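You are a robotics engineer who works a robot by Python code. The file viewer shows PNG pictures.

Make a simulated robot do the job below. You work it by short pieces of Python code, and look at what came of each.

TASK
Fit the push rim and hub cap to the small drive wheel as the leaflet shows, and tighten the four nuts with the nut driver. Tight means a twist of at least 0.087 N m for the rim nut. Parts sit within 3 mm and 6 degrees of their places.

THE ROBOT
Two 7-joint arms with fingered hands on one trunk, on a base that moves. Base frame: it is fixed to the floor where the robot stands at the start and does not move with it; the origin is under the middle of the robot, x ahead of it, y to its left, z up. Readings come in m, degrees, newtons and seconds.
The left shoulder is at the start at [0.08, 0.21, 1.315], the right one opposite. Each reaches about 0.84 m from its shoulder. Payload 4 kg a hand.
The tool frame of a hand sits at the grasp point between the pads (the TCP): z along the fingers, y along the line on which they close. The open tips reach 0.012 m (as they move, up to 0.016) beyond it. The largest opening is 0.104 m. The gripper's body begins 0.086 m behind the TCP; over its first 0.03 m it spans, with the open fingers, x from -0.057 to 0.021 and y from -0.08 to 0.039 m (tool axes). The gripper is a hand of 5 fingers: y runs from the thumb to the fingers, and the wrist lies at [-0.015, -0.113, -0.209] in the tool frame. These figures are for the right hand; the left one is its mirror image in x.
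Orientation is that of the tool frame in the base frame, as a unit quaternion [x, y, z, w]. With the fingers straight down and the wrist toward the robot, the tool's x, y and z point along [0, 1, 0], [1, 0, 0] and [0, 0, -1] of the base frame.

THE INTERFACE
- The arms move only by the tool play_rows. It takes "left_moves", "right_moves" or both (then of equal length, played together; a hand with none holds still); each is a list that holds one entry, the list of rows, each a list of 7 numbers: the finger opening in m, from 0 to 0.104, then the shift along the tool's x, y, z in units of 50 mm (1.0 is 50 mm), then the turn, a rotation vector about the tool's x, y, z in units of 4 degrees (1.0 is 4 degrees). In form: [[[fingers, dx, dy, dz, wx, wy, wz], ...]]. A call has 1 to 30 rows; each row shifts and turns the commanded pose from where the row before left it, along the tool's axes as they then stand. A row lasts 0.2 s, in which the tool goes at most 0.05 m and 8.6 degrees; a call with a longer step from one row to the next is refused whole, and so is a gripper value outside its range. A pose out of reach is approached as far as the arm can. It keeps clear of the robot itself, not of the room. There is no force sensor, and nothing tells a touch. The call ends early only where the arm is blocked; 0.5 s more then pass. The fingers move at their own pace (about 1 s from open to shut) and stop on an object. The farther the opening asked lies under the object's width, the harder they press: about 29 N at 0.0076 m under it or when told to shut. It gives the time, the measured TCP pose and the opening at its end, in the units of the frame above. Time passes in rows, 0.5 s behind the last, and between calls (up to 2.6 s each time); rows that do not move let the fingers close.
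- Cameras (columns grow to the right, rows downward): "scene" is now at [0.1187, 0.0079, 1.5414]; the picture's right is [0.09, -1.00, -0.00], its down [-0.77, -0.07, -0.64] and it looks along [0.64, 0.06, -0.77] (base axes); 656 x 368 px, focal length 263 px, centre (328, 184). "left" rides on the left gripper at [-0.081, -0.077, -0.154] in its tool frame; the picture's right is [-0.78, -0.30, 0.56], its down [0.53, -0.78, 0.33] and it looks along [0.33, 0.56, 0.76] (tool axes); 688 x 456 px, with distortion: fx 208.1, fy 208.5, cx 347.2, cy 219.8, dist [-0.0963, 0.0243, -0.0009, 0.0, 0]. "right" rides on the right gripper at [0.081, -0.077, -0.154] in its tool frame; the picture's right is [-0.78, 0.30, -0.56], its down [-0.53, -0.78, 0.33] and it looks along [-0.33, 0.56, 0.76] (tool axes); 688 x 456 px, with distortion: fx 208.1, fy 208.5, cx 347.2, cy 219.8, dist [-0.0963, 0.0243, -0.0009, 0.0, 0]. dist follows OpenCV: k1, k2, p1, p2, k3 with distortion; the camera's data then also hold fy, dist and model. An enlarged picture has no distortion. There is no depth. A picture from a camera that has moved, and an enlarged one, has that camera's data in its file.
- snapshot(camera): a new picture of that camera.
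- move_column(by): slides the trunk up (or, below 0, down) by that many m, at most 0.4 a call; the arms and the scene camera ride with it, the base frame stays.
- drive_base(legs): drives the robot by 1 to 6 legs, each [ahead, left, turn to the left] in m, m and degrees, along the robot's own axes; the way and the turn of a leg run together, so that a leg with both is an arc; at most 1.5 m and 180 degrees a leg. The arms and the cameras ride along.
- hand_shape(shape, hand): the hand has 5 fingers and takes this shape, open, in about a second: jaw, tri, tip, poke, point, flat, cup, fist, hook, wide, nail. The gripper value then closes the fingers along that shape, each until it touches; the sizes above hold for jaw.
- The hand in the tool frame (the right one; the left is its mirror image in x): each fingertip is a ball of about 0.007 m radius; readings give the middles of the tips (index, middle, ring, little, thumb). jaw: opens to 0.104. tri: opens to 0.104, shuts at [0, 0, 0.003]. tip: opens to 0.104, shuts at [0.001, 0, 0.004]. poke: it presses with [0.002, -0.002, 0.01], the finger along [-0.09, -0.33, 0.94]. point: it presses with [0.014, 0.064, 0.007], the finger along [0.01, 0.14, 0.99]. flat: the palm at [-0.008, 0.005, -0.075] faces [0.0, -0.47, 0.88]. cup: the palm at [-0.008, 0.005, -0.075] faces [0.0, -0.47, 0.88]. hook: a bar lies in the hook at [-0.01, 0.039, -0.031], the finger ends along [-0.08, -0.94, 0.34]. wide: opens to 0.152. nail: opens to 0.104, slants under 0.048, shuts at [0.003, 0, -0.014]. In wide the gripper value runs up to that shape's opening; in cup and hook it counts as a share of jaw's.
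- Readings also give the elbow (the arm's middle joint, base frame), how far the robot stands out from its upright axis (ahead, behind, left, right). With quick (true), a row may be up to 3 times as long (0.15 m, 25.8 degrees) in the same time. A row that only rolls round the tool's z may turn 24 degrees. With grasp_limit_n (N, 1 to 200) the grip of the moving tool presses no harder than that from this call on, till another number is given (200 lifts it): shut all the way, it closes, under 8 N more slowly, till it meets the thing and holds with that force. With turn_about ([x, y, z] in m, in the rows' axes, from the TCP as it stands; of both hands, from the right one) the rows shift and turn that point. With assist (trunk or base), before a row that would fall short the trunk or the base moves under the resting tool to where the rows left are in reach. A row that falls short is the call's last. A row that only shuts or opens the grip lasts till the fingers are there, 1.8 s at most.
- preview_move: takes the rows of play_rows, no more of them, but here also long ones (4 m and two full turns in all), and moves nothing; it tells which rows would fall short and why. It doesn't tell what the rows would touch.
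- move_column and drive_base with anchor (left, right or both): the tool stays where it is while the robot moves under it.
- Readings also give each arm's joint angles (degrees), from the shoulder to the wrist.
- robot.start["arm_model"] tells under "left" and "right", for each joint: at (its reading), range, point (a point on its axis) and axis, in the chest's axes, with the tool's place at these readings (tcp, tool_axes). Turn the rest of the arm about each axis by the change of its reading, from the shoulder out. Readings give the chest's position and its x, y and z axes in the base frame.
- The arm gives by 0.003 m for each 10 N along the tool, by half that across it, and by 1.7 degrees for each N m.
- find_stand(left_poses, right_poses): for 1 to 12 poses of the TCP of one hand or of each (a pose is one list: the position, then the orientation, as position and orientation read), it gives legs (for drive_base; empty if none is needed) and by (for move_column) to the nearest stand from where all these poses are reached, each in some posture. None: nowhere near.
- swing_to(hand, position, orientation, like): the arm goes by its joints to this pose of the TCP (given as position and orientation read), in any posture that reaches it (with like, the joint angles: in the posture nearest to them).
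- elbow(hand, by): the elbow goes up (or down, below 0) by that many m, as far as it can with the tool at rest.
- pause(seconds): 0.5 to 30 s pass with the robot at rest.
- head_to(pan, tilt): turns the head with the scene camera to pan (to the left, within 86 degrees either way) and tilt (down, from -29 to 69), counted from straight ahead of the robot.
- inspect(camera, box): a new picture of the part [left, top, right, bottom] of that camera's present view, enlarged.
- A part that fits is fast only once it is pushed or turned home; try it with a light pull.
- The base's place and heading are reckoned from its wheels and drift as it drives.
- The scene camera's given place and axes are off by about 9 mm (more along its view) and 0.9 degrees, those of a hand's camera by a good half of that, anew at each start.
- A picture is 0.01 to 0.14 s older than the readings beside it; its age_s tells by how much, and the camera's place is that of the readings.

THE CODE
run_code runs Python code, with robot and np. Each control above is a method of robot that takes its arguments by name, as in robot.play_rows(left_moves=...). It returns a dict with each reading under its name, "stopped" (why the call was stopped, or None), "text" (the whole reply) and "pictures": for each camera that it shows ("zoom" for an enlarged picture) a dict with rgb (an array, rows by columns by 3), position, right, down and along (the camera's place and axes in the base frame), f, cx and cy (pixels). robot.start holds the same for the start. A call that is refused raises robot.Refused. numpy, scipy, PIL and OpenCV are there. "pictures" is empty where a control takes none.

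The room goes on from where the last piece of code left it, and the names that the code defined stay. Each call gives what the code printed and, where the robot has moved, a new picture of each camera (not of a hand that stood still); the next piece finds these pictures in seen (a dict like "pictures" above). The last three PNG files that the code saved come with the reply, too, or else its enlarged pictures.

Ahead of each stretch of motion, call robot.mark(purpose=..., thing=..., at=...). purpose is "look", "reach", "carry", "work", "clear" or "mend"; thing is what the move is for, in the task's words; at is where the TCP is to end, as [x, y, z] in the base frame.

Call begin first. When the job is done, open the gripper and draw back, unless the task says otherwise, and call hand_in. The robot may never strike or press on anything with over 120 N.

Request:
begin()

```text
The code runs in /workdir/runs/start0.
t: 0.0
left_position: [0.5797, 0.211, 1.1442]
left_orientation: [0.708, 0.707, -0.001, -0.001]
left_width: 0.1036
left_shape: jaw
left_fingertips: [[-0.0057, 0.0587, 0.0027], [0.0109, 0.059, 0.0043], [0.028, 0.0605, -0.0001], [0.0428, 0.0575, -0.0195], [-0.0003, -0.0588, 0.002]]
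left_joint angles: [4.9, 49.6, -3.5, 92.9, 3.8, -105.2, 0.5]
left_elbow: [0.2972, 0.2297, 1.1058]
right_position: [0.4414, -0.2145, 1.1018]
right_orientation: [0.707, 0.707, -0.001, 0.0]
right_width: 0.1037
right_shape: jaw
right_fingertips: [[0.006, 0.0576, 0.0029], [-0.011, 0.0586, 0.0042], [-0.0275, 0.0595, 0.0005], [-0.0426, 0.0578, -0.0186], [-0.0003, -0.0592, 0.0018]]
right_joint angles: [10.6, 27.4, -7.0, 124.2, 5.7, -114.2, 0.8]
right_elbow: [0.1989, -0.2385, 1.0354]
trunk travel left (down, up): [-0.69, 0.15]
robot x, y, heading: [-0.0012, 0.0032, -0.2]
stands out: [0.655, 0.27, 0.28, 0.285]
chest position: [0.003, 0.0003, 1.3161]
chest axes: [[1.0, 0.0, -0.0027], [0.0, 1.0, 0.0], [0.0027, 0.0, 1.0]]
head pan, tilt: [5.4, 50.2]
at 0 s; pictures: scene, right, left
```

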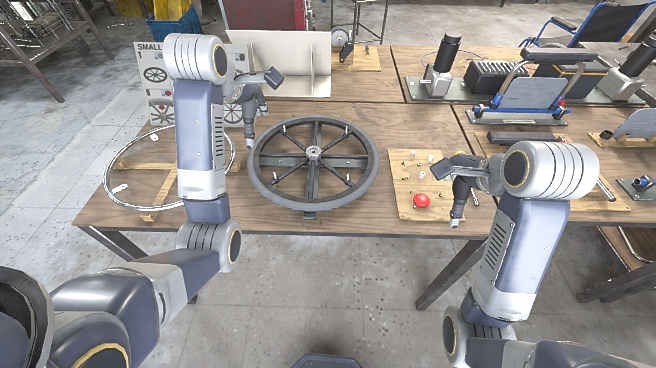

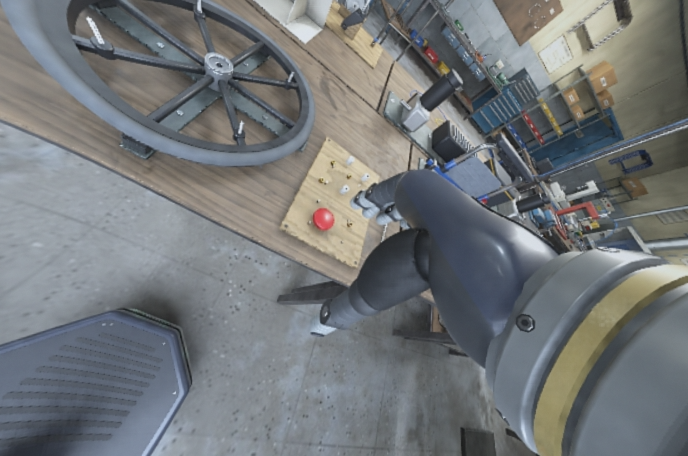

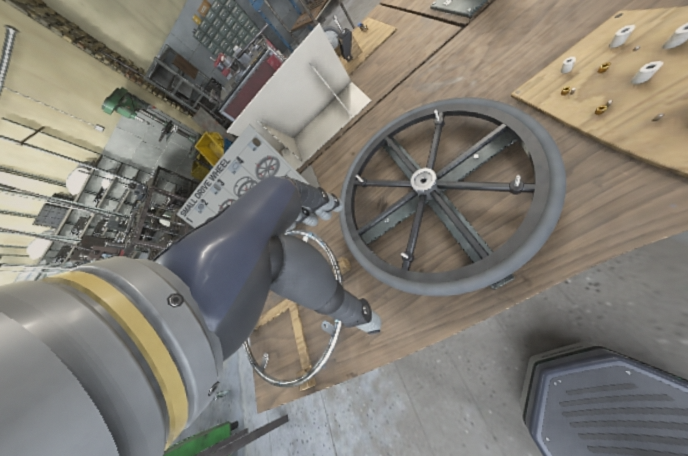

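```python
from PIL import Image
import cv2, json
print(robot.start.keys())
print(json.dumps(robot.start["arm_model"],default=str))
def save(p,name):
    Image.fromarray(p['rgb']).save(name)
def zoom(cam,box,name):
    r=robot.inspect(camera=cam,box=box)
    p=r['pictures']['zoom']
    save(p,name)
    return p
z1=zoom('scene',[125,25,265,135],'z1.png')
z2=zoom('scene',[380,140,480,230],'z2.png')
z3=zoom('left',[170,115,310,235],'z3.png')
print({k:(v if k!='rgb' else v.shape) for k,v in z1.items()})
```

```text
dict_keys(['stopped', 'text', 't', 'left_position', 'left_orientation', 'left_width', 'left_shape', 'left_fingertips', 'left_joint angles', 'left_elbow', 'right_position', 'right_orientation', 'right_width', 'right_shape', 'right_fingertips', 'right_joint angles', 'right_elbow', 'trunk travel left (down, up)', 'robot x, y, heading', 'stands out', 'chest position', 'chest axes', 'head pan, tilt', 'pictures', 'arm_model'])
{"left": {"at": [4.89, 49.55, -3.49, 92.86, 3.83, -105.19, 0.52], "range": [[-107.0, 107.0], [-66.0, 124.0], [-147.0, 147.0], [2.0, 147.0], [-164.0, 164.0], [-115.0, 115.0], [-172.0, 172.0]], "point": [[0.0763, 0.21, 0.0703], [0.0765, 0.21, 0.0003], [0.1449, 0.2158, -0.0579], [0.2915, 0.2296, -0.209], [0.3342, 0.2275, -0.1207], [0.4586, 0.2257, 0.041], [0.5009, 0.2257, -0.0147]], "axis": [[-0.0027, 0.0, 1.0], [0.0852, -0.9964, 0.0002], [-0.7599, -0.0648, 0.6468], [0.0459, -0.9979, -0.0461], [-0.6096, 0.0086, -0.7927], [-0.0071, -1.0, -0.0054], [-0.6053, 0.0, 0.796]], "slides": [false, false, false, false, false, false, false], "tcp": [0.5729, 0.2107, -0.1677], "tool_axes": [[-0.0001, 1.0, -0.0001], [1.0, 0.0001, 0.0043], [0.0043, -0.0001, -1.0]]}, "right": {"at": [10.6, 27.4, -7.03, 124.24, 5.7, -114.21, 0.83], "range": [[-107.0, 107.0], [-66.0, 124.0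], [-147.0, 147.0], [2.0, 147.0], [-164.0, 164.0], [-115.0, 115.0], [-172.0, 172.0]], "point": [[0.0763, -0.21, 0.0703], [0.0765, -0.21, 0.0003], [0.1174, -0.2176, -0.0795], [0.1952, -0.2346, -0.2749], [0.2235, -0.2314, -0.181], [0.321, -0.2287, -0.0019], [0.3634, -0.2287, -0.0576]], "axis": [[0.0027, 0.0, -1.0], [-0.1839, -0.9829, -0.0005], [0.4547, -0.0847, -0.8866], [-0.0758, -0.9955, 0.0562], [0.4778, 0.0132, 0.8784], [0.0115, -0.9999, 0.0087], [0.6053, 0.0, -0.796]], "slides": [false, false, false, false, false, false, false], "tcp": [0.4354, -0.2137, -0.2106], "tool_axes": [[0.0, 1.0, 0.0], [1.0, 0.0, 0.0043], [0.0043, 0.0, -1.0]]}}
{'position': array([0.1187, 0.0079, 1.5414]), 'right': array([ 9.400e-02, -9.956e-01, -3.000e-04]), 'down': array([-0.7668, -0.0722, -0.6378]), 'along': array([ 0.635 ,  0.0601, -0.7702]), 'f': 879.7, 'cx': 772.9, 'cy': 531.9, 'age_s': 0.047, 'rgb': (368, 656, 3)}
at 0 s; pictures: z1.png, z2.png, z3.png
```

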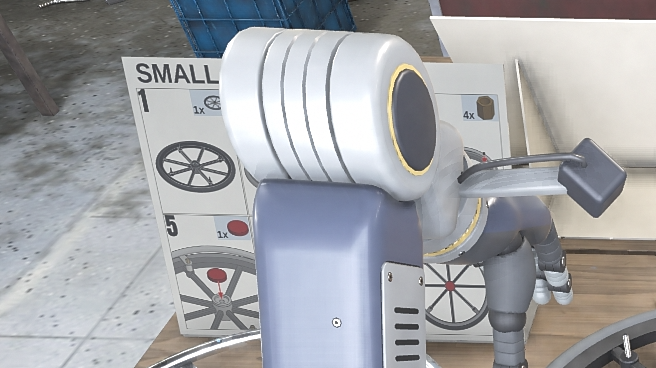

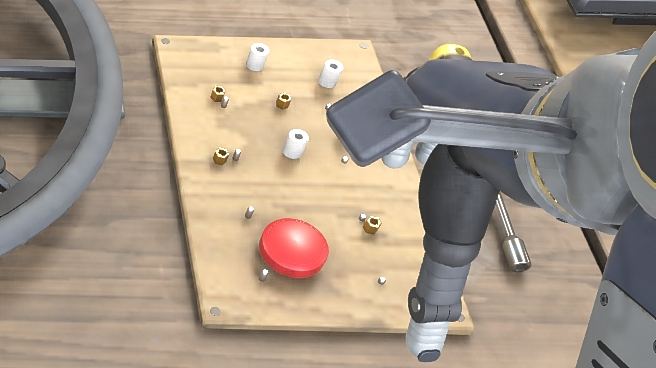

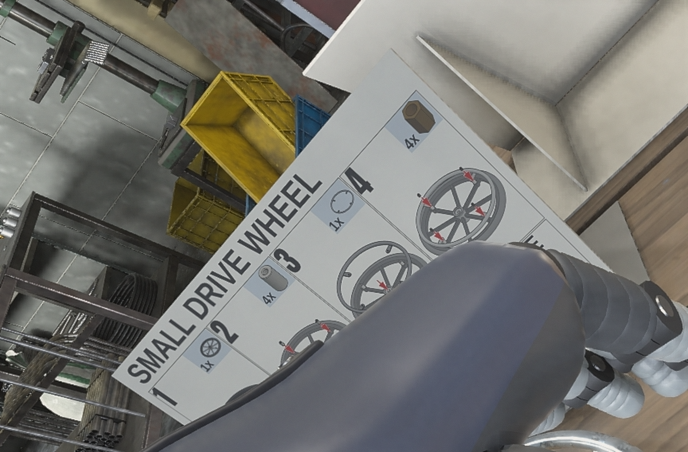

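```python
z4=zoom('scene',[240,105,390,225],'z1.png')
z5=zoom('scene',[90,115,250,230],'z2.png')
z6=zoom('right',[270,130,400,270],'z3.png')
```

```text
at 0 s; pictures: z1.png, z2.png, z3.png
```

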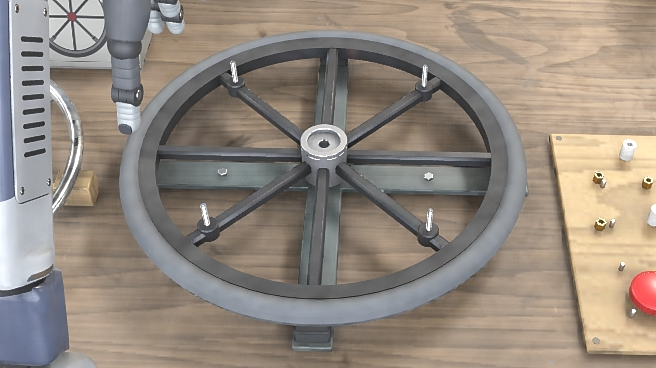

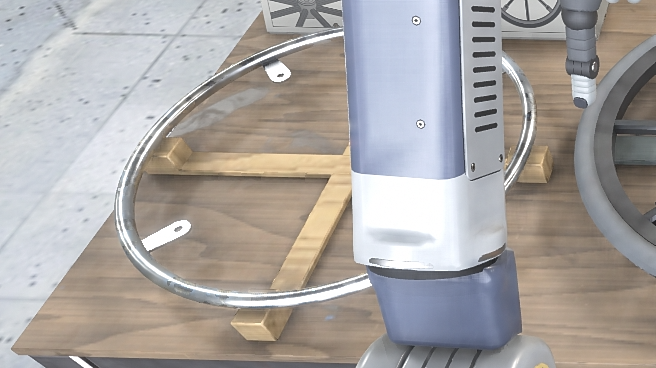

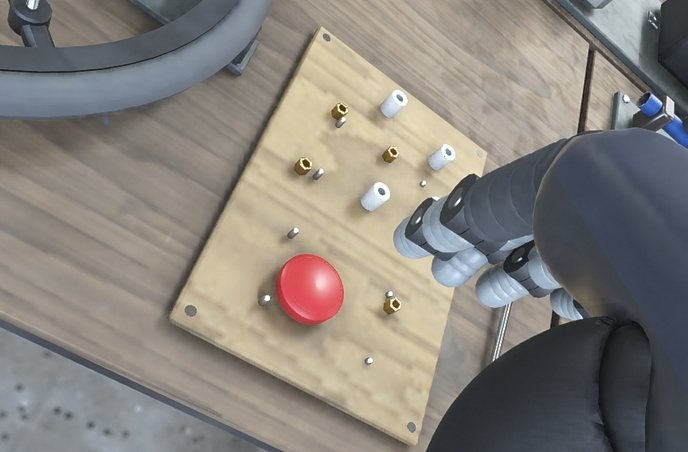

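```python
z7=zoom('left',[330,90,580,300],'z1.png')
z8=zoom('left',[510,0,688,180],'z2.png')
z9=zoom('left',[230,220,380,400],'z3.png')
```

```text
at 0 s; pictures: z1.png, z2.png, z3.png
```

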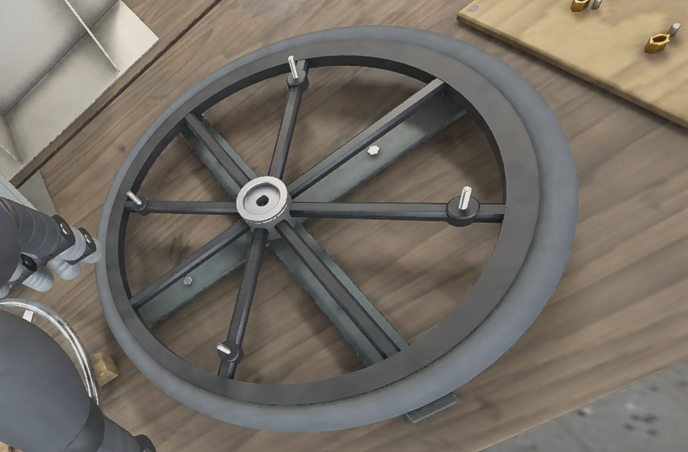

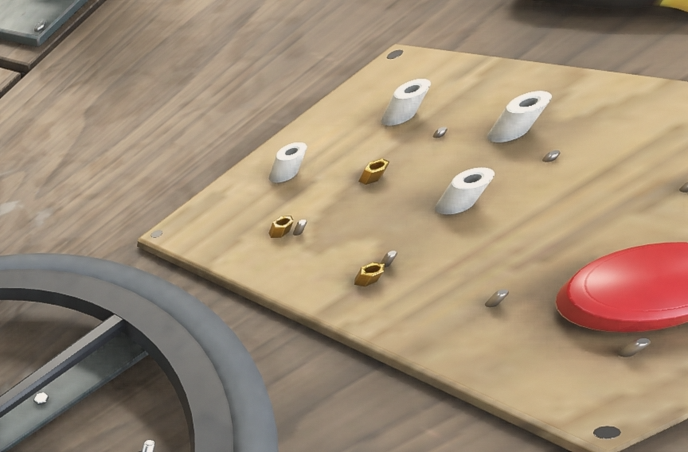

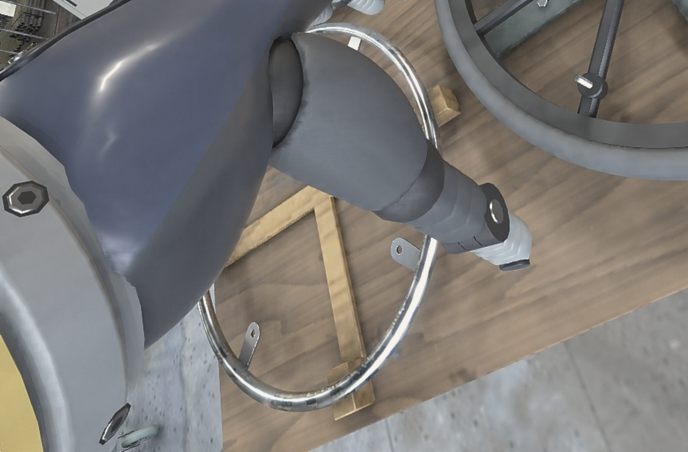

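```python
from scipy.spatial.transform import Rotation as Rot
np.set_printoptions(precision=4,suppress=True,linewidth=150)
def ray(p,u,v):
    if 'dist' in p and p['dist'] is not None:
        K=np.array([[p['f'],0,p['cx']],[0,p.get('fy',p['f']),p['cy']],[0,0,1]])
        x,y=cv2.undistortPointsIter(np.array([[[u,v]]],float),K,np.array(p['dist'],float),None,None,(3,100,1e-9))[0,0]
    else:
        x=(u-p['cx'])/p['f']; y=(v-p['cy'])/p['f']
    d=np.array(p['along'])+x*np.array(p['right'])+y*np.array(p['down'])
    return np.array(p['position'],float),d/np.linalg.norm(d)
def proj(p,X):
    d=np.array(X,float)-np.array(p['position'])
    c=np.stack([d@np.array(p['right']),d@np.array(p['down']),d@np.array(p['along'])],-1)
    x=c[...,0]/c[...,2];y=c[...,1]/c[...,2]
    if 'dist' in p and p['dist'] is not None:
        k1,k2,p1,p2,k3=p['dist'];r2=x*x+y*y
        s=1+k1*r2+k2*r2**2+k3*r2**3
        x,y=x*s+2*p1*x*y+p2*(r2+2*x*x),y*s+p1*(r2+2*y*y)+2*p2*x*y
    return np.stack([p['f']*x+p['cx'],p.get('fy',p['f'])*y+p['cy']],-1)
def tri(obs):
    A=np.zeros((3,3));b=np.zeros(3);R=[]
    for p,u,v in obs:
        o,d=ray(p,u,v);M=np.eye(3)-np.outer(d,d);A+=M;b+=M@o;R.append((o,M))
    X=np.linalg.solve(A,b)
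    return X,[round(float(np.linalg.norm(M@(X-o))*1000),1) for o,M in R]
def onz(p,u,v,z):
    o,d=ray(p,u,v);return o+d*(z-o[2])/d[2]
print(robot.start['pictures']['left'].keys())
print('hub',tri([(z4,324,143),(z7,262,201)]))
print('stud FL',tri([(z4,233,63),(z7,129,193)]))
print('stud FR',tri([(z4,425,67),(z7,291,58)]))
print('stud NL',tri([(z4,203,206),(z7,219,347)]))
print('stud NR',tri([(z4,430,211),(z7,467,188)]))
print('board FL screw',tri([(z2,165,41),(z6,327,37),(z8,156,234)]))
print('board FR screw',tri([(z2,363,45),(z6,481,154),(z8,395,54)]))
print('board NL screw',tri([(z2,215,311),(z6,190,311),(z8,607,432)]))
print('board NR screw',tri([(z2,460,318),(z6,411,427)]))
print('sp1',tri([(z2,259,49),(z6,399,98),(z8,292,151)]))
print('sp2',tri([(z2,333,65),(z6,447,152),(z8,413,88)]))
print('sp3',tri([(z2,298,136),(z6,381,191),(z8,473,178)]))
for k in ['scene','left','right']:
    print({a:b for a,b in robot.start['pictures'][k].items() if a!='rgb'})
```

```text
dict_keys(['position', 'right', 'down', 'along', 'f', 'cx', 'cy', 'fy', 'dist', 'model', 'age_s', 'rgb'])
hub (array([0.7138, 0.1083, 0.9739]), [0.9, 0.9])
stud FL (array([0.7597, 0.2004, 1.0337]), [4.4, 4.4])
stud FR (array([0.8214, 0.0137, 0.9889]), [3.0, 3.0])
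stud NL (array([0.6169, 0.2065, 0.9743]), [5.6, 5.6])
stud NR (array([ 0.6331, -0.0022,  0.9701]), [0.6, 0.6])
board FL screw (array([ 0.8306, -0.1582,  0.8812]), [12.7, 9.4, 3.6])
board FR screw (array([ 0.8367, -0.3299,  0.8849]), [13.3, 11.2, 3.8])
board NL screw (array([ 0.5503, -0.1744,  0.8812]), [9.8, 9.9, 2.3])
board NR screw (array([ 0.4985, -0.2896,  0.9879]), [0.3, 0.3])
sp1 (array([ 0.8042, -0.2316,  0.9021]), [12.8, 10.2, 3.3])
sp2 (array([ 0.7881, -0.2896,  0.9036]), [12.7, 10.5, 3.3])
sp3 (array([ 0.707 , -0.2497,  0.9018]), [11.6, 9.9, 3.1])
{'position': array([0.1187, 0.0079, 1.5414]), 'right': array([ 0.094 , -0.9956, -0.0003]), 'down': array([-0.7668, -0.0722, -0.6378]), 'along': array([ 0.635 ,  0.0601, -0.7702]), 'f': 263.0, 'cx': 328.0, 'cy': 184.0, 'age_s': 0.047}
{'position': array([0.5017, 0.1285, 1.2984]), 'right': array([-0.2969, -0.7753, -0.5575]), 'down': array([-0.7759,  0.5362, -0.3324]), 'along': array([ 0.5566,  0.3339, -0.7607]), 'f': 208.1, 'cx': 347.2, 'cy': 219.8, 'fy': 208.5, 'dist': array([-0.0963,  0.0243, -0.0009,  0.    ,  0.    ]), 'model': 'radial', 'age_s': 0.037}
{'position': array([ 0.3639, -0.1316,  1.256 ]), 'right': array([ 0.2952, -0.7768,  0.5563]), 'down': array([-0.7776, -0.5336, -0.3325]), 'along': array([ 0.5551, -0.3344, -0.7616]), 'f': 208.1, 'cx': 347.2, 'cy': 219.8, 'fy': 208.5, 'dist': array([-0.0963,  0.0243, -0.0009,  0.    ,  0.    ]), 'model': 'radial', 'age_s': 0.041}
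at 0 s; pictures: none, as the robot has not moved
```

```python
print('leaf TR',tri([(z1,503,64),(z3,391,48)]))
print('leaf TL',tri([(z1,122,57),(z3,111,375)]))
print('tab NL',tri([(z5,178,229),(z9,254,331)]))
print('near block',tri([(z5,277,341),(z9,375,402)]))
print('table corner',onz(z5,12,349,0.87))
S0=robot.start['pictures']['scene']
print('table edge',onz(S0,300,234,0.87),onz(S0,450,238,0.87))
print('base front',onz(S0,325,355,0.3))
for uv in [(122,210),(260,301),(160,125),(330,33),(531,120),(515,75),(515,170),(180,290)]:
    print(uv,onz(z5,*uv,0.915))
print('driver',onz(z2,518,268,0.88),onz(z2,450,48,0.89))
AM=robot.start['arm_model']
def fk(hand,q,chest_p,chest_R=np.eye(3),allpts=False):
    m=AM[hand];R=np.eye(3);t=np.zeros(3);pts=[];axs=[]
    for i in range(7):
        a=np.array(m['axis'][i]);a=a/np.linalg.norm(a);p=np.array(m['point'][i])
        pts.append(R@p+t);axs.append(R@a)
        Ri=Rot.from_rotvec(a*np.radians(q[i]-m['at'][i])).as_matrix()
        t=R@(p-Ri@p)+t;R=R@Ri
    P=R@np.array(m['tcp'])+t;RT=R@np.array(m['tool_axes']).T
    P=chest_R@P+chest_p;RT=chest_R@RT
    if allpts: return P,RT,np.array(pts)@chest_R.T+chest_p,np.array(axs)@chest_R.T
    return P,RT
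def ik(hand,P,R,chest_p,q0,chest_R=np.eye(3),it=100,qpref=None):
    q=np.array(q0,float);rg=np.array(AM[hand]['range'])
    for k in range(it):
        p,r,pts,axs=fk(hand,q,chest_p,chest_R,True)
        e=np.r_[P-p,0.3*Rot.from_matrix(R@r.T).as_rotvec()]
        if np.linalg.norm(e)<2e-4:break
        J=np.r_[np.cross(axs,p-pts).T,0.3*axs.T]
        mar=np.minimum(q-rg[:,0],rg[:,1]-q)
        W=np.diag(np.clip(mar/25,0.03,1))
        n=np.linalg.norm(e)
        if n>0.05:e=e*0.05/n
        dq=W@J.T@np.linalg.solve(J@W@J.T+1e-4*np.eye(6),e)
        q=np.clip(q+np.degrees(dq),rg[:,0]+1,rg[:,1]-1)
    p,r=fk(hand,q,chest_p,chest_R)
    return q,np.linalg.norm(P-p),np.degrees(np.linalg.norm(Rot.from_matrix(R@r.T).as_rotvec()))
RD=np.array([[0,1,0],[1,0,0],[0,0,-1]],float).T
def Rdown(yaw=0,pitch=0,roll=0):
    # yaw about base z; pitch>0 tips the fingers forward
    return Rot.from_euler('z',yaw,degrees=True).as_matrix()@Rot.from_euler('y',-pitch,degrees=True).as_matrix()@Rot.from_euler('x',roll,degrees=True).as_matrix()@RD
st=robot.start
print(fk('left',st['left_joint angles'],np.array(st['chest position']),np.array(st['chest axes']).T))
```

```text
leaf TR (array([1.2292, 0.4438, 1.0719]), [6.2, 6.2])
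leaf TL (array([1.1244, 0.8674, 1.1025]), [1.7, 1.7])
tab NL (array([0.5834, 0.7067, 0.8796]), [9.5, 9.5])
near block (array([0.4803, 0.5568, 0.8611]), [8.4, 8.4])
table corner [0.4489 0.7986 0.87  ]
table edge [0.4796 0.1227 0.87  ] [ 0.5069 -0.3024  0.87  ]
base front [0.2605 0.0336 0.3   ]
(122, 210) [0.5836 0.7504 0.915 ]
(260, 301) [0.4941 0.5597 0.915 ]
(160, 125) [0.6999 0.7851 0.915 ]
(330, 33) [0.867  0.6786 0.915 ]
(531, 120) [0.7445 0.3933 0.915 ]
(515, 75) [0.8141 0.4348 0.915 ]
(515, 170) [0.6716 0.3858 0.915 ]
(180, 290) [0.4987 0.6381 0.915 ]
driver [ 0.6214 -0.4005  0.88  ] [ 0.8492 -0.397   0.89  ]
(array([0.5755, 0.2112, 1.1474]), array([[-0.0003,  1.    ,  0.003 ],
       [ 1.    ,  0.0003,  0.0007],
       [ 0.0007,  0.003 , -1.    ]]))
at 0 s; pictures: none, as the robot has not moved
```

```python
qR0=st['right_joint angles'];qL0=st['left_joint angles']
tests=[('right',[0.80,-0.23,0.89],0),('right',[0.79,-0.29,0.89],0),('right',[0.60,-0.25,0.89],0),('right',[0.8,-0.40,0.88],0),
('right',[0.62,0.0,1.02],0),('right',[0.62,0.0,1.02],30),('right',[0.62,0.21,1.02],30),('right',[0.81,0.21,1.02],30),('right',[0.81,0.01,1.02],0),
('right',[0.606,0.41,0.92],67),('left',[0.754,0.76,0.92],67),('right',[0.64,-0.07,1.03],67),('left',[0.788,0.283,1.03],67),
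('right',[0.754,0.41,0.92],113),('left',[0.606,0.76,0.92],-67),('right',[0.788,-0.07,1.03],113),('left',[0.64,0.283,1.03],-67)]
for base in [(0.15,0.12,1.316),(0.19,0.12,1.316),(0.15,0.12,1.40)]:
    print(base)
    for h,P,y in tests:
        q,e,a=ik(h,np.array(P),Rdown(y),np.array(base),qR0 if h=='right' else qL0,it=300)
        print('  ',h,P,y,np.round(q),round(e*1000,1),round(a,1))
```

```text
(0.15, 0.12, 1.316)
   right [0.8, -0.23, 0.89] 0 [ 17.  42.   4.  48.  12. -55. -24.] 0.1 0.0
   right [0.79, -0.29, 0.89] 0 [ 23.  45.   6.  43.  15. -56. -34.] 0.0 0.0
   right [0.6, -0.25, 0.89] 0 [ 24.   8.  11.  94.  20. -72. -37.] 0.0 0.0
   right [0.8, -0.4, 0.88] 0 [ 35.  68.  11.   3.  21. -40. -55.] 25.2 3.6
   right [0.62, 0.0, 1.02] 0 [ -5.  17. -11. 112.  -7. -94.  15.] 0.0 0.0
   right [0.62, 0.0, 1.02] 30 [  3.  19.  -8. 109.  17. -94. -18.] 0.0 0.0
   right [0.62, 0.21, 1.02] 30 [-21.  33. -23.  91.   4. -86.  15.] 0.0 0.0
   right [0.81, 0.21, 1.02] 30 [-20.  61. -15.  40.  13. -63.  -1.] 0.0 0.0
   right [0.81, 0.01, 1.02] 0 [ -6.  47.  -8.  65.  -2. -76.  13.] 0.0 0.0
   right [0.606, 0.41, 0.92] 67 [-39.  53. -27.  37.  31. -52. -15.] 0.0 0.0
   left [0.754, 0.76, 0.92] 67 [ 35.  71.   4.   3. -32. -43.  47.] 17.0 2.4
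   right [0.64, -0.07, 1.03] 67 [  17.   35.   -6.   89.   42. -109.  -60.] 0.0 0.0
   left [0.788, 0.283, 1.03] 67 [ -14.   57.   -4.   49.  -34. -100.   76.] 0.0 0.0
   right [0.754, 0.41, 0.92] 113 [ -38.   89.  -11.    3.   57.  -55. -104.] 244.7 37.1
   left [0.606, 0.76, 0.92] -67 [  57.   83.   -1.    3.   31.  -84. -132.] 122.2 24.1
   right [0.788, -0.07, 1.03] 113 [   7.   86.  -13.    3.   45.  -97. -122.] 48.0 11.4
   left [0.64, 0.283, 1.03] -67 [  13.   34.   -5.   90.   41. -108.  -57.] 0.0 0.0
(0.19, 0.12, 1.316)
   right [0.8, -0.23, 0.89] 0 [ 18.  34.   5.  61.  12. -60. -25.] 0.0 0.0
   right [0.79, -0.29, 0.89] 0 [ 24.  37.   7.  56.  16. -61. -35.] 0.0 0.0
   right [0.6, -0.25, 0.89] 0 [ 26.   2.  13. 100.  23. -73. -40.] 0.0 0.0
   right [0.8, -0.4, 0.88] 0 [ 35.  55.  11.  25.  20. -53. -52.] 0.0 0.0
   right [0.62, 0.0, 1.02] 0 [ -5.  11. -14. 120.  -9. -95.  15.] 0.0 0.0
   right [0.62, 0.0, 1.02] 30 [  4.  13.  -9. 117.  16. -96. -18.] 0.0 0.0
   right [0.62, 0.21, 1.02] 30 [-22.  29. -26.  99.   1. -89.  19.] 0.0 0.0
   right [0.81, 0.21, 1.02] 30 [-20.  54. -16.  54.  12. -70.   3.] 0.1 0.0
   right [0.81, 0.01, 1.02] 0 [ -6.  41.  -9.  76.  -3. -81.  14.] 0.0 0.0
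   right [0.606, 0.41, 0.92] 67 [-39.  48. -30.  48.  26. -55.  -7.] 0.1 0.0
   left [0.754, 0.76, 0.92] 67 [ 36.  57.   9.  27. -28. -53.  35.] 0.0 0.0
   right [0.64, -0.07, 1.03] 67 [  20.   29.   -6.   98.   44. -113.  -58.] 0.1 0.0
   left [0.788, 0.283, 1.03] 67 [ -15.   50.   -5.   63.  -35. -106.   74.] 0.0 0.0
   right [0.754, 0.41, 0.92] 113 [ -39.   85.  -13.    3.   58.  -57. -101.] 196.3 30.3
   left [0.606, 0.76, 0.92] -67 [  60.   79.   -1.    3.   30.  -88. -133.] 88.6 18.2
   right [0.788, -0.07, 1.03] 113 [  10.   75.  -16.   15.   48. -107. -114.] 0.0 0.0
   left [0.64, 0.283, 1.03] -67 [  15.   28.   -6.   99.   42. -111.  -55.] 0.0 0.0
(0.15, 0.12, 1.4)
   right [0.8, -0.23, 0.89] 0 [ 17.  44.   5.  29.  15. -39. -31.] 0.0 0.0
   right [0.79, -0.29, 0.89] 0 [ 24.  48.   7.  21.  20. -38. -43.] 0.0 0.0
   right [0.6, -0.25, 0.89] 0 [ 24.   6.  12.  80.  23. -57. -43.] 0.0 0.0
   right [0.8, -0.4, 0.88] 0 [ 36.  66.  14.   3.  27. -28. -66.] 122.8 15.9
   right [0.62, 0.0, 1.02] 0 [ -5.   7. -11. 104.  -9. -76.  16.] 0.0 0.0
   right [0.62, 0.0, 1.02] 30 [  3.  10.  -8. 102.  16. -77. -24.] 0.0 0.0
   right [0.62, 0.21, 1.02] 30 [-20.  25. -24.  85.   1. -72.  15.] 0.0 0.0
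   right [0.81, 0.21, 1.02] 30 [-21.  58. -15.  29.  14. -50.  -2.] 0.0 0.0
   right [0.81, 0.01, 1.02] 0 [ -6.  42.  -8.  57.  -4. -63.  14.] 0.0 0.0
   right [0.606, 0.41, 0.92] 67 [-44.  55. -27.  16.  40. -35. -26.] 0.1 0.0
   left [0.754, 0.76, 0.92] 67 [ 36.  69.   1.   3. -39. -31.  59.] 105.9 13.5
   right [0.64, -0.07, 1.03] 67 [ 16.  26.  -4.  82.  39. -99. -70.] 0.0 0.0
   left [0.788, 0.283, 1.03] 67 [-15.  52.  -4.  41. -33. -89.  83.] 0.0 0.0
   right [0.754, 0.41, 0.92] 113 [ -38.   84.   -9.    3.   61.  -49. -112.] 293.7 41.5
   left [0.606, 0.76, 0.92] -67 [  57.   79.    0.    3.   30.  -75. -137.] 175.0 31.0
   right [0.788, -0.07, 1.03] 113 [   6.   81.  -12.    3.   44.  -89. -127.] 78.2 16.4
   left [0.64, 0.283, 1.03] -67 [ 13.  26.  -6.  84.  38. -96. -66.] 0.0 0.0
at 0 s; pictures: none, as the robot has not moved
```

```python
from scipy.spatial.transform import Slerp
from scipy.interpolate import CubicSpline, PchipInterpolator
state=dict(robot.start)
LOG=[]
def upd(r):
    global state
    for k,v in r.items():
        if k not in('pictures',): state[k]=v
    if r.get('stopped'): print('STOPPED:',r['stopped'])
    return r
def pose(h,s=None):
    s=s or state
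    return np.array(s[h+'_position'],float),Rot.from_quat(s[h+'_orientation']).as_matrix()
WID={'left':0.104,'right':0.104}
def rows_from(P0,R0,seq,ws):
    rows=[];P=P0;R=R0
    for (Pn,Rn),w in zip(seq,ws):
        d=R.T@(Pn-P)/0.05; rv=np.degrees(Rot.from_matrix(R.T@Rn).as_rotvec())/4
        rows.append([float(w),*map(float,d),*map(float,rv)]);P,R=Pn,Rn
    return rows
def path(P0,R0,wps,v=0.04,wv=7.0,n=None,ease=True):
    # smooth path through waypoints [(P,R),...]; returns list of poses
    Ps=[P0]+[np.array(w[0],float) for w in wps];Rs=[R0]+[w[1] for w in wps]
    L=[max(np.linalg.norm(Ps[i+1]-Ps[i])/v,np.degrees(np.linalg.norm(Rot.from_matrix(Rs[i].T@Rs[i+1]).as_rotvec()))/wv,1e-3) for i in range(len(wps))]
    s=np.r_[0,np.cumsum(L)]
    f=PchipInterpolator(s,np.array(Ps)) if len(Ps)>2 else (lambda t:Ps[0]+np.outer(t/s[-1],Ps[1]-Ps[0]))
    sl=Slerp(s,Rot.from_matrix(np.array(Rs)))
    N=n or max(1,int(np.ceil(s[-1]))+(1 if ease and s[-1]>1.5 else 0))
    while True:
        w=np.ones(N)
        if ease and N>=3: w[0]=0.55;w[-1]=0.45
        if ease and N>=7: w[-2]=0.8
        t=np.clip(np.cumsum(w)/w.sum()*s[-1],0,s[-1])
        seq=list(zip(f(t),sl(t).as_matrix()))
        rr=np.array(rows_from(P0,R0,seq,[0]*N))
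        if n or (np.linalg.norm(rr[:,1:4],axis=1).max()<0.98 and np.linalg.norm(rr[:,4:],axis=1).max()<2.1): return seq
        N+=1
def go(h,wps,w=None,v=0.04,wv=7.0,n=None,preview=False,wfrom=0,**kw):
    P0,R0=pose(h)
    seq=path(P0,R0,wps,v,wv,n)
    if w is None:w=WID[h]
    ws=[WID[h] if i<wfrom else w for i in range(len(seq))]
    rows=rows_from(P0,R0,seq,ws)
    if preview:
        r=robot.preview_move(**{h+'_moves':[rows]});print(r['text']);return r
    for i in range(0,len(rows),30):
        r=upd(robot.play_rows(**{h+'_moves':[rows[i:i+30]]},**kw))
        if r.get('stopped'):break
    WID[h]=w
    P,R=pose(h)
    print(h,'at',P,'err mm',(P-seq[-1][0])*1000,'deg',np.degrees(Rot.from_matrix(R@seq[-1][1].T).as_rotvec()).round(2),'w',state[h+'_width'],'rows',len(rows),'t',state['t'])
    return r
tgt=[0.47,0.64,1.10]
go('left',[(tgt,Rdown(25))],preview=True)
robot.mark(purpose='look',thing='leaflet',at=tgt)
r=go('left',[(tgt,Rdown(25))])
print(r['text'])
za=zoom('scene',[130,25,260,135],'z1.png')
```

```text
every row is in reach
left fingertips at the last pose, as now bent (base frame): [[0.523, 0.659, 1.097], [0.516, 0.674, 1.096], [0.51, 0.69, 1.1], [0.501, 0.703, 1.119], [0.414, 0.614, 1.098]]
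left at [0.4675 0.6389 1.0978] err mm [-2.5 -1.1 -2.2] deg [-0.12 -0.19  0.16] w 0.1036 rows 13 t 3.1
t: 3.1
left_position: [0.4675, 0.6389, 1.0978]
left_orientation: [0.536, 0.844, 0.0, 0.002]
left_width: 0.1036
left_shape: jaw
left_fingertips: [[-0.0057, 0.0587, 0.0027], [0.0109, 0.059, 0.0043], [0.028, 0.0605, -0.0001], [0.0428, 0.0575, -0.0195], [-0.0003, -0.0588, 0.002]]
left_joint angles: [48.0, 57.0, 13.1, 66.2, 8.5, -90.6, -30.7]
left_elbow: [0.2427, 0.3892, 1.1327]
right_position: [0.4417, -0.2123, 1.1013]
right_orientation: [0.707, 0.707, -0.001, 0.0]
right_width: 0.1037
right_shape: jaw
right_fingertips: [[0.006, 0.0576, 0.0029], [-0.011, 0.0586, 0.0042], [-0.0275, 0.0595, 0.0005], [-0.0426, 0.0578, -0.0186], [-0.0003, -0.0592, 0.0018]]
right_joint angles: [10.6, 27.5, -7.0, 124.1, 5.7, -114.2, 0.8]
right_elbow: [0.1989, -0.2385, 1.0354]
left joints allow a turn about the tool's z of: [60.0, -120.0]
trunk travel left (down, up): [-0.69, 0.15]
robot x, y, heading: [-0.0012, 0.0032, -0.2]
stands out: [0.536, 0.27, 0.713, 0.284]
chest position: [0.0028, 0.0019, 1.3148]
chest axes: [[1.0, 0.0, -0.0023], [0.0, 1.0, -0.0011], [0.0023, 0.0011, 1.0]]
head pan, tilt: [5.4, 50.2]
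at 3 s; pictures: scene, left, z1.png
```

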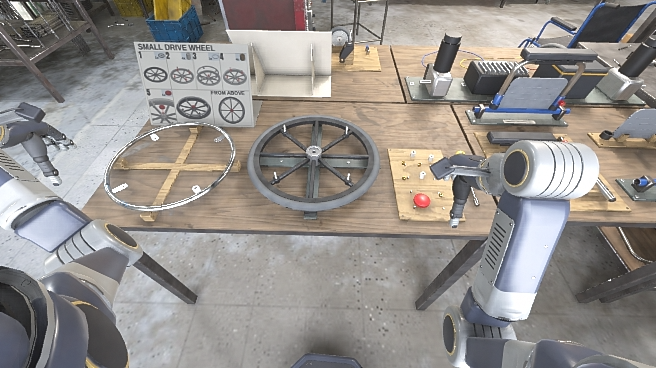

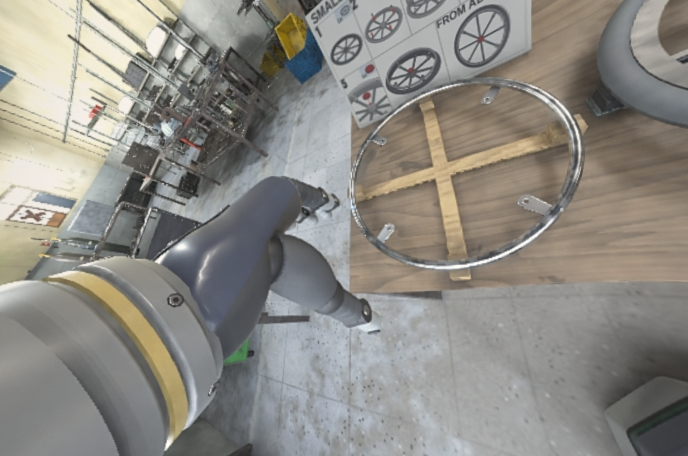

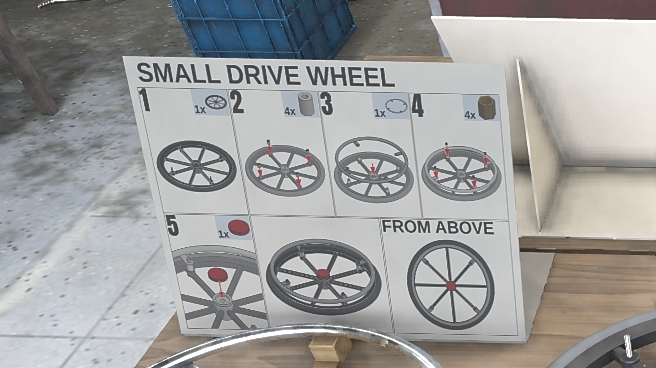

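```python
zb=zoom('scene',[140,48,200,88],'z1.png')
zc=zoom('scene',[192,48,252,88],'z2.png')
zd=zoom('left',[335,0,535,130],'z3.png')
```

```text
at 3 s; pictures: z1.png, z2.png, z3.png
```

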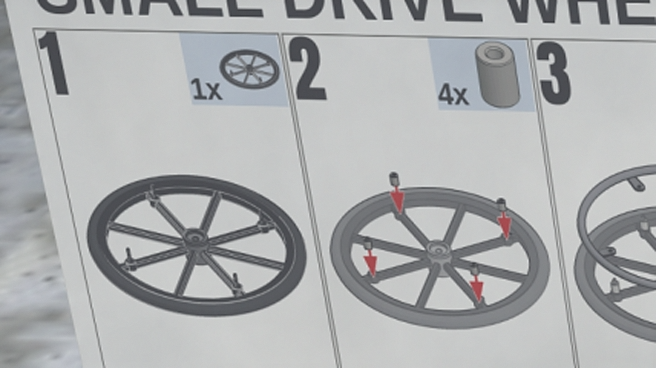

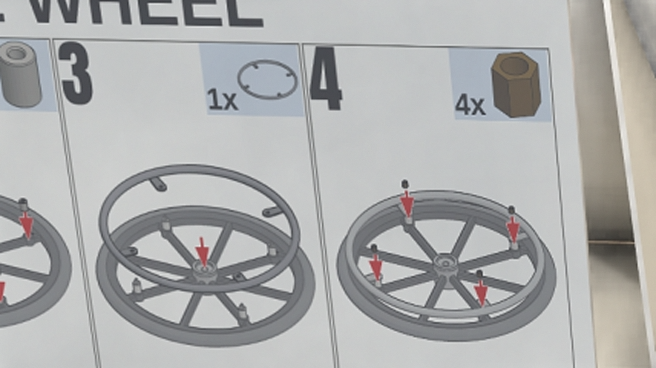

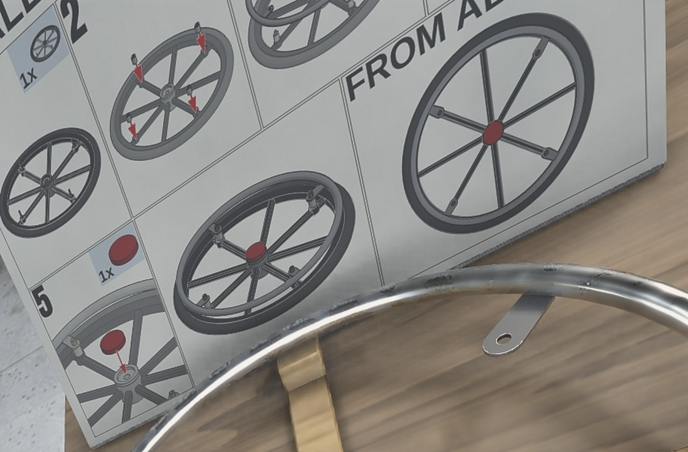

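```python
ze=zoom('scene',[142,86,222,128],'z1.png')
zf=zoom('scene',[95,115,255,225],'z2.png')
zg=zoom('left',[340,65,600,290],'z3.png')
```

```text
at 3 s; pictures: z1.png, z2.png, z3.png
```

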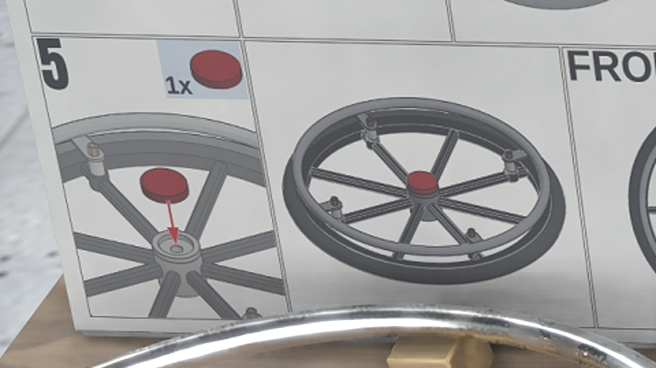

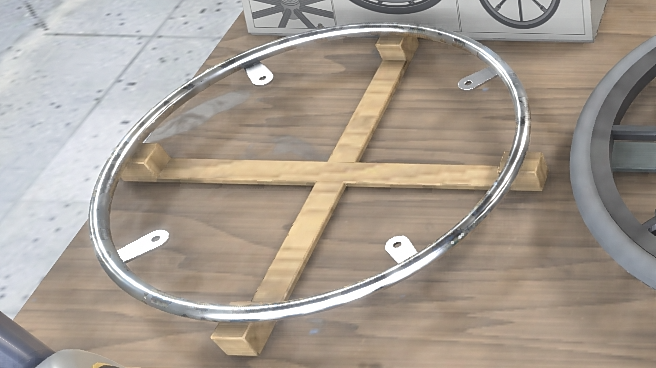

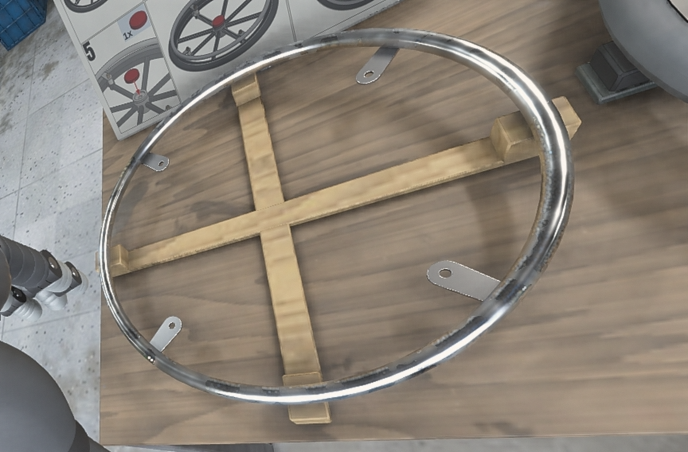

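```python
pre_scene=seen['scene']
robot.mark(purpose='reach',thing='spacers and wheel',at=[0.63,-0.09,1.10])
r=upd(robot.drive_base(legs=[[0.19,0.12,0]]))
print(r['text'])
```

```text
t: 5.4
left_position: [0.656, 0.7591, 1.0983]
left_orientation: [0.536, 0.844, -0.001, 0.001]
left_width: 0.1036
left_shape: jaw
left_fingertips: [[-0.0057, 0.0587, 0.0027], [0.0109, 0.059, 0.0043], [0.028, 0.0605, -0.0001], [0.0428, 0.0575, -0.0195], [-0.0003, -0.0588, 0.002]]
left_joint angles: [48.0, 57.0, 13.1, 66.3, 8.6, -90.7, -30.8]
left_elbow: [0.4328, 0.5028, 1.133]
right_position: [0.6324, -0.0928, 1.1024]
right_orientation: [0.706, 0.708, -0.001, 0.0]
right_width: 0.1037
right_shape: jaw
right_fingertips: [[0.006, 0.0576, 0.0029], [-0.011, 0.0586, 0.0042], [-0.0275, 0.0595, 0.0005], [-0.0426, 0.0578, -0.0186], [-0.0003, -0.0592, 0.0018]]
right_joint angles: [10.6, 27.5, -7.0, 124.1, 5.7, -114.2, 0.8]
right_elbow: [0.3916, -0.1141, 1.0398]
trunk travel left (down, up): [-0.69, 0.15]
robot x, y, heading: [0.1939, 0.1148, 0.1]
stands out: [0.536, 0.27, 0.713, 0.283]
chest position: [0.1935, 0.1194, 1.3145]
chest axes: [[1.0, 0.003, -0.0027], [-0.003, 1.0, -0.0015], [0.0027, 0.0015, 1.0]]
head pan, tilt: [5.4, 50.2]
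at 5 s; pictures: scene, right, left
```

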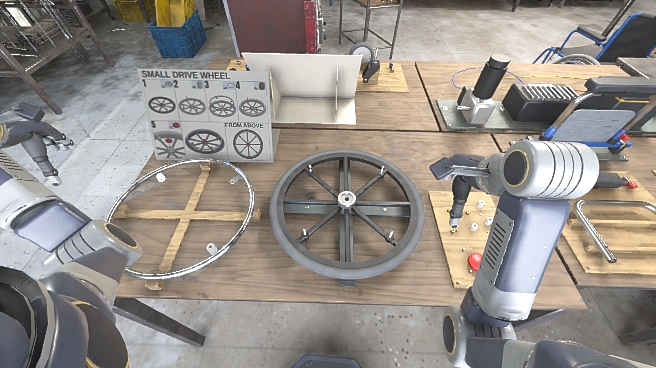

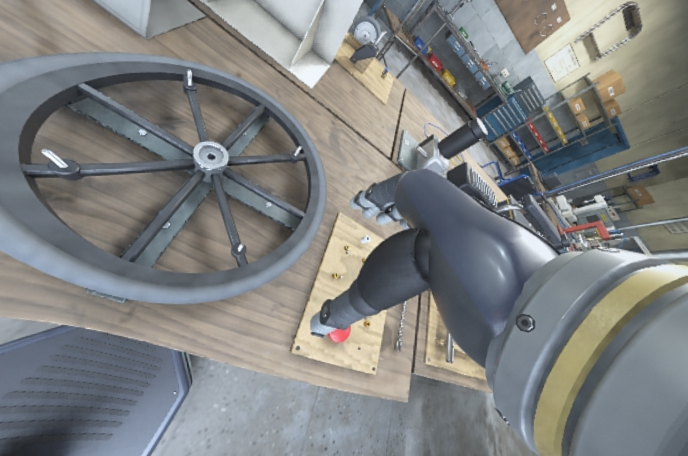

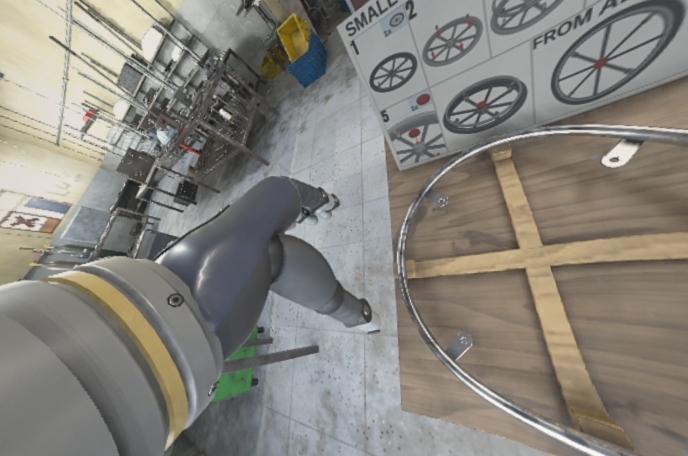

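```python
PIC={}
def zc_(cam,u,v,scale=6):
    W,H=(656,368) if cam=='scene' else (688,456)
    w=W/scale;h=H/scale
    l=min(max(u-w/2,0),W-w);t=min(max(v-h/2,0),H-h)
    r=robot.inspect(camera=cam,box=[float(l),float(t),float(l+w),float(t+h)])
    p=r['pictures']['zoom'];p['cam']=cam
    if cam!='scene':p['tcp']=pose(cam)
    p['t']=state['t']
    return p
def crop(p,u,v,half=60,s=3,grid=True):
    u=int(round(u));v=int(round(v))
    im=cv2.copyMakeBorder(p['rgb'],half,half,half,half,cv2.BORDER_CONSTANT)
    if not(0<=u<p['rgb'].shape[1] and 0<=v<p['rgb'].shape[0]): return np.zeros((2*half*s,2*half*s,3),np.uint8)
    c=im[v:v+2*half,u:u+2*half]
    c=cv2.resize(c,None,fx=s,fy=s,interpolation=cv2.INTER_CUBIC).copy()
    if grid:
        for k in range(-half,half):
            if (u+k)%20==0:
                x=int((k+half+0.5)*s);cv2.line(c,(x,0),(x,8),(255,255,0),1);cv2.putText(c,str(u+k),(x-12,20),0,0.35,(255,255,0),1)
            if (v+k)%20==0:
                y=int((k+half+0.5)*s);cv2.line(c,(0,y),(8,y),(255,255,0),1);cv2.putText(c,str(v+k),(10,y+4),0,0.35,(255,255,0),1)
    return c
def mont(ims,cols,name):
    h=max(i.shape[0] for i in ims);w=max(i.shape[1] for i in ims)
    rows=(len(ims)+cols-1)//cols
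    M=np.zeros((rows*h,cols*w,3),np.uint8)
    for k,i in enumerate(ims):M[(k//cols)*h:(k//cols)*h+i.shape[0],(k%cols)*w:(k%cols)*w+i.shape[1]]=i
    Image.fromarray(M).save(name)
PIC['A_full']=seen['right'];PIC['A_sfull']=seen['scene'];PIC['A_lfull']=seen['left']
for n,uv in dict(NL=(60,165),FL=(190,82),FR=(298,154),NR=(238,249),hub=(211,157),board=(345,270),board2=(345,335)).items():
    PIC['A_'+n]=zc_('right',*uv)
mont([PIC['A_'+n]['rgb'] for n in['NL','FL','FR','NR']],2,'z1.png')
mont([PIC['A_'+n]['rgb'] for n in['hub','board','board2']],2,'z2.png')
for n,uv in dict(top=(346,180),bot=(346,225),board=(470,215)).items():
    PIC['As_'+n]=zc_('scene',*uv)
mont([PIC['As_'+n]['rgb'] for n in['top','bot','board']],2,'z3.png')
for n in ['A_NL','A_hub','As_top']:print({k:v for k,v in PIC[n].items() if k not in('rgb','tcp')})
```

```text
{'position': array([ 0.555 , -0.0117,  1.2563]), 'right': array([ 0.2999, -0.7747,  0.5567]), 'down': array([-0.7765, -0.5372, -0.3293]), 'along': array([ 0.5542, -0.3335, -0.7627]), 'f': 1114.3, 'cx': 2004.6, 'cy': 544.6, 'age_s': 0.046, 'cam': 'right', 't': 5.4}
{'position': array([ 0.555 , -0.0117,  1.2563]), 'right': array([ 0.2999, -0.7747,  0.5567]), 'down': array([-0.7765, -0.5372, -0.3293]), 'along': array([ 0.5542, -0.3335, -0.7627]), 'f': 1092.0, 'cx': 1107.9, 'cy': 579.3, 'age_s': 0.046, 'cam': 'right', 't': 5.4}
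{'position': array([0.3094, 0.1286, 1.5414]), 'right': array([ 0.097 , -0.9953,  0.0012]), 'down': array([-0.7666, -0.0755, -0.6377]), 'along': array([ 0.6348,  0.061 , -0.7703]), 'f': 1576.1, 'cx': 220.1, 'cy': 208.0, 'age_s': 0.051, 'cam': 'scene', 't': 5.4}
at 5 s; pictures: z1.png, z2.png, z3.png
```

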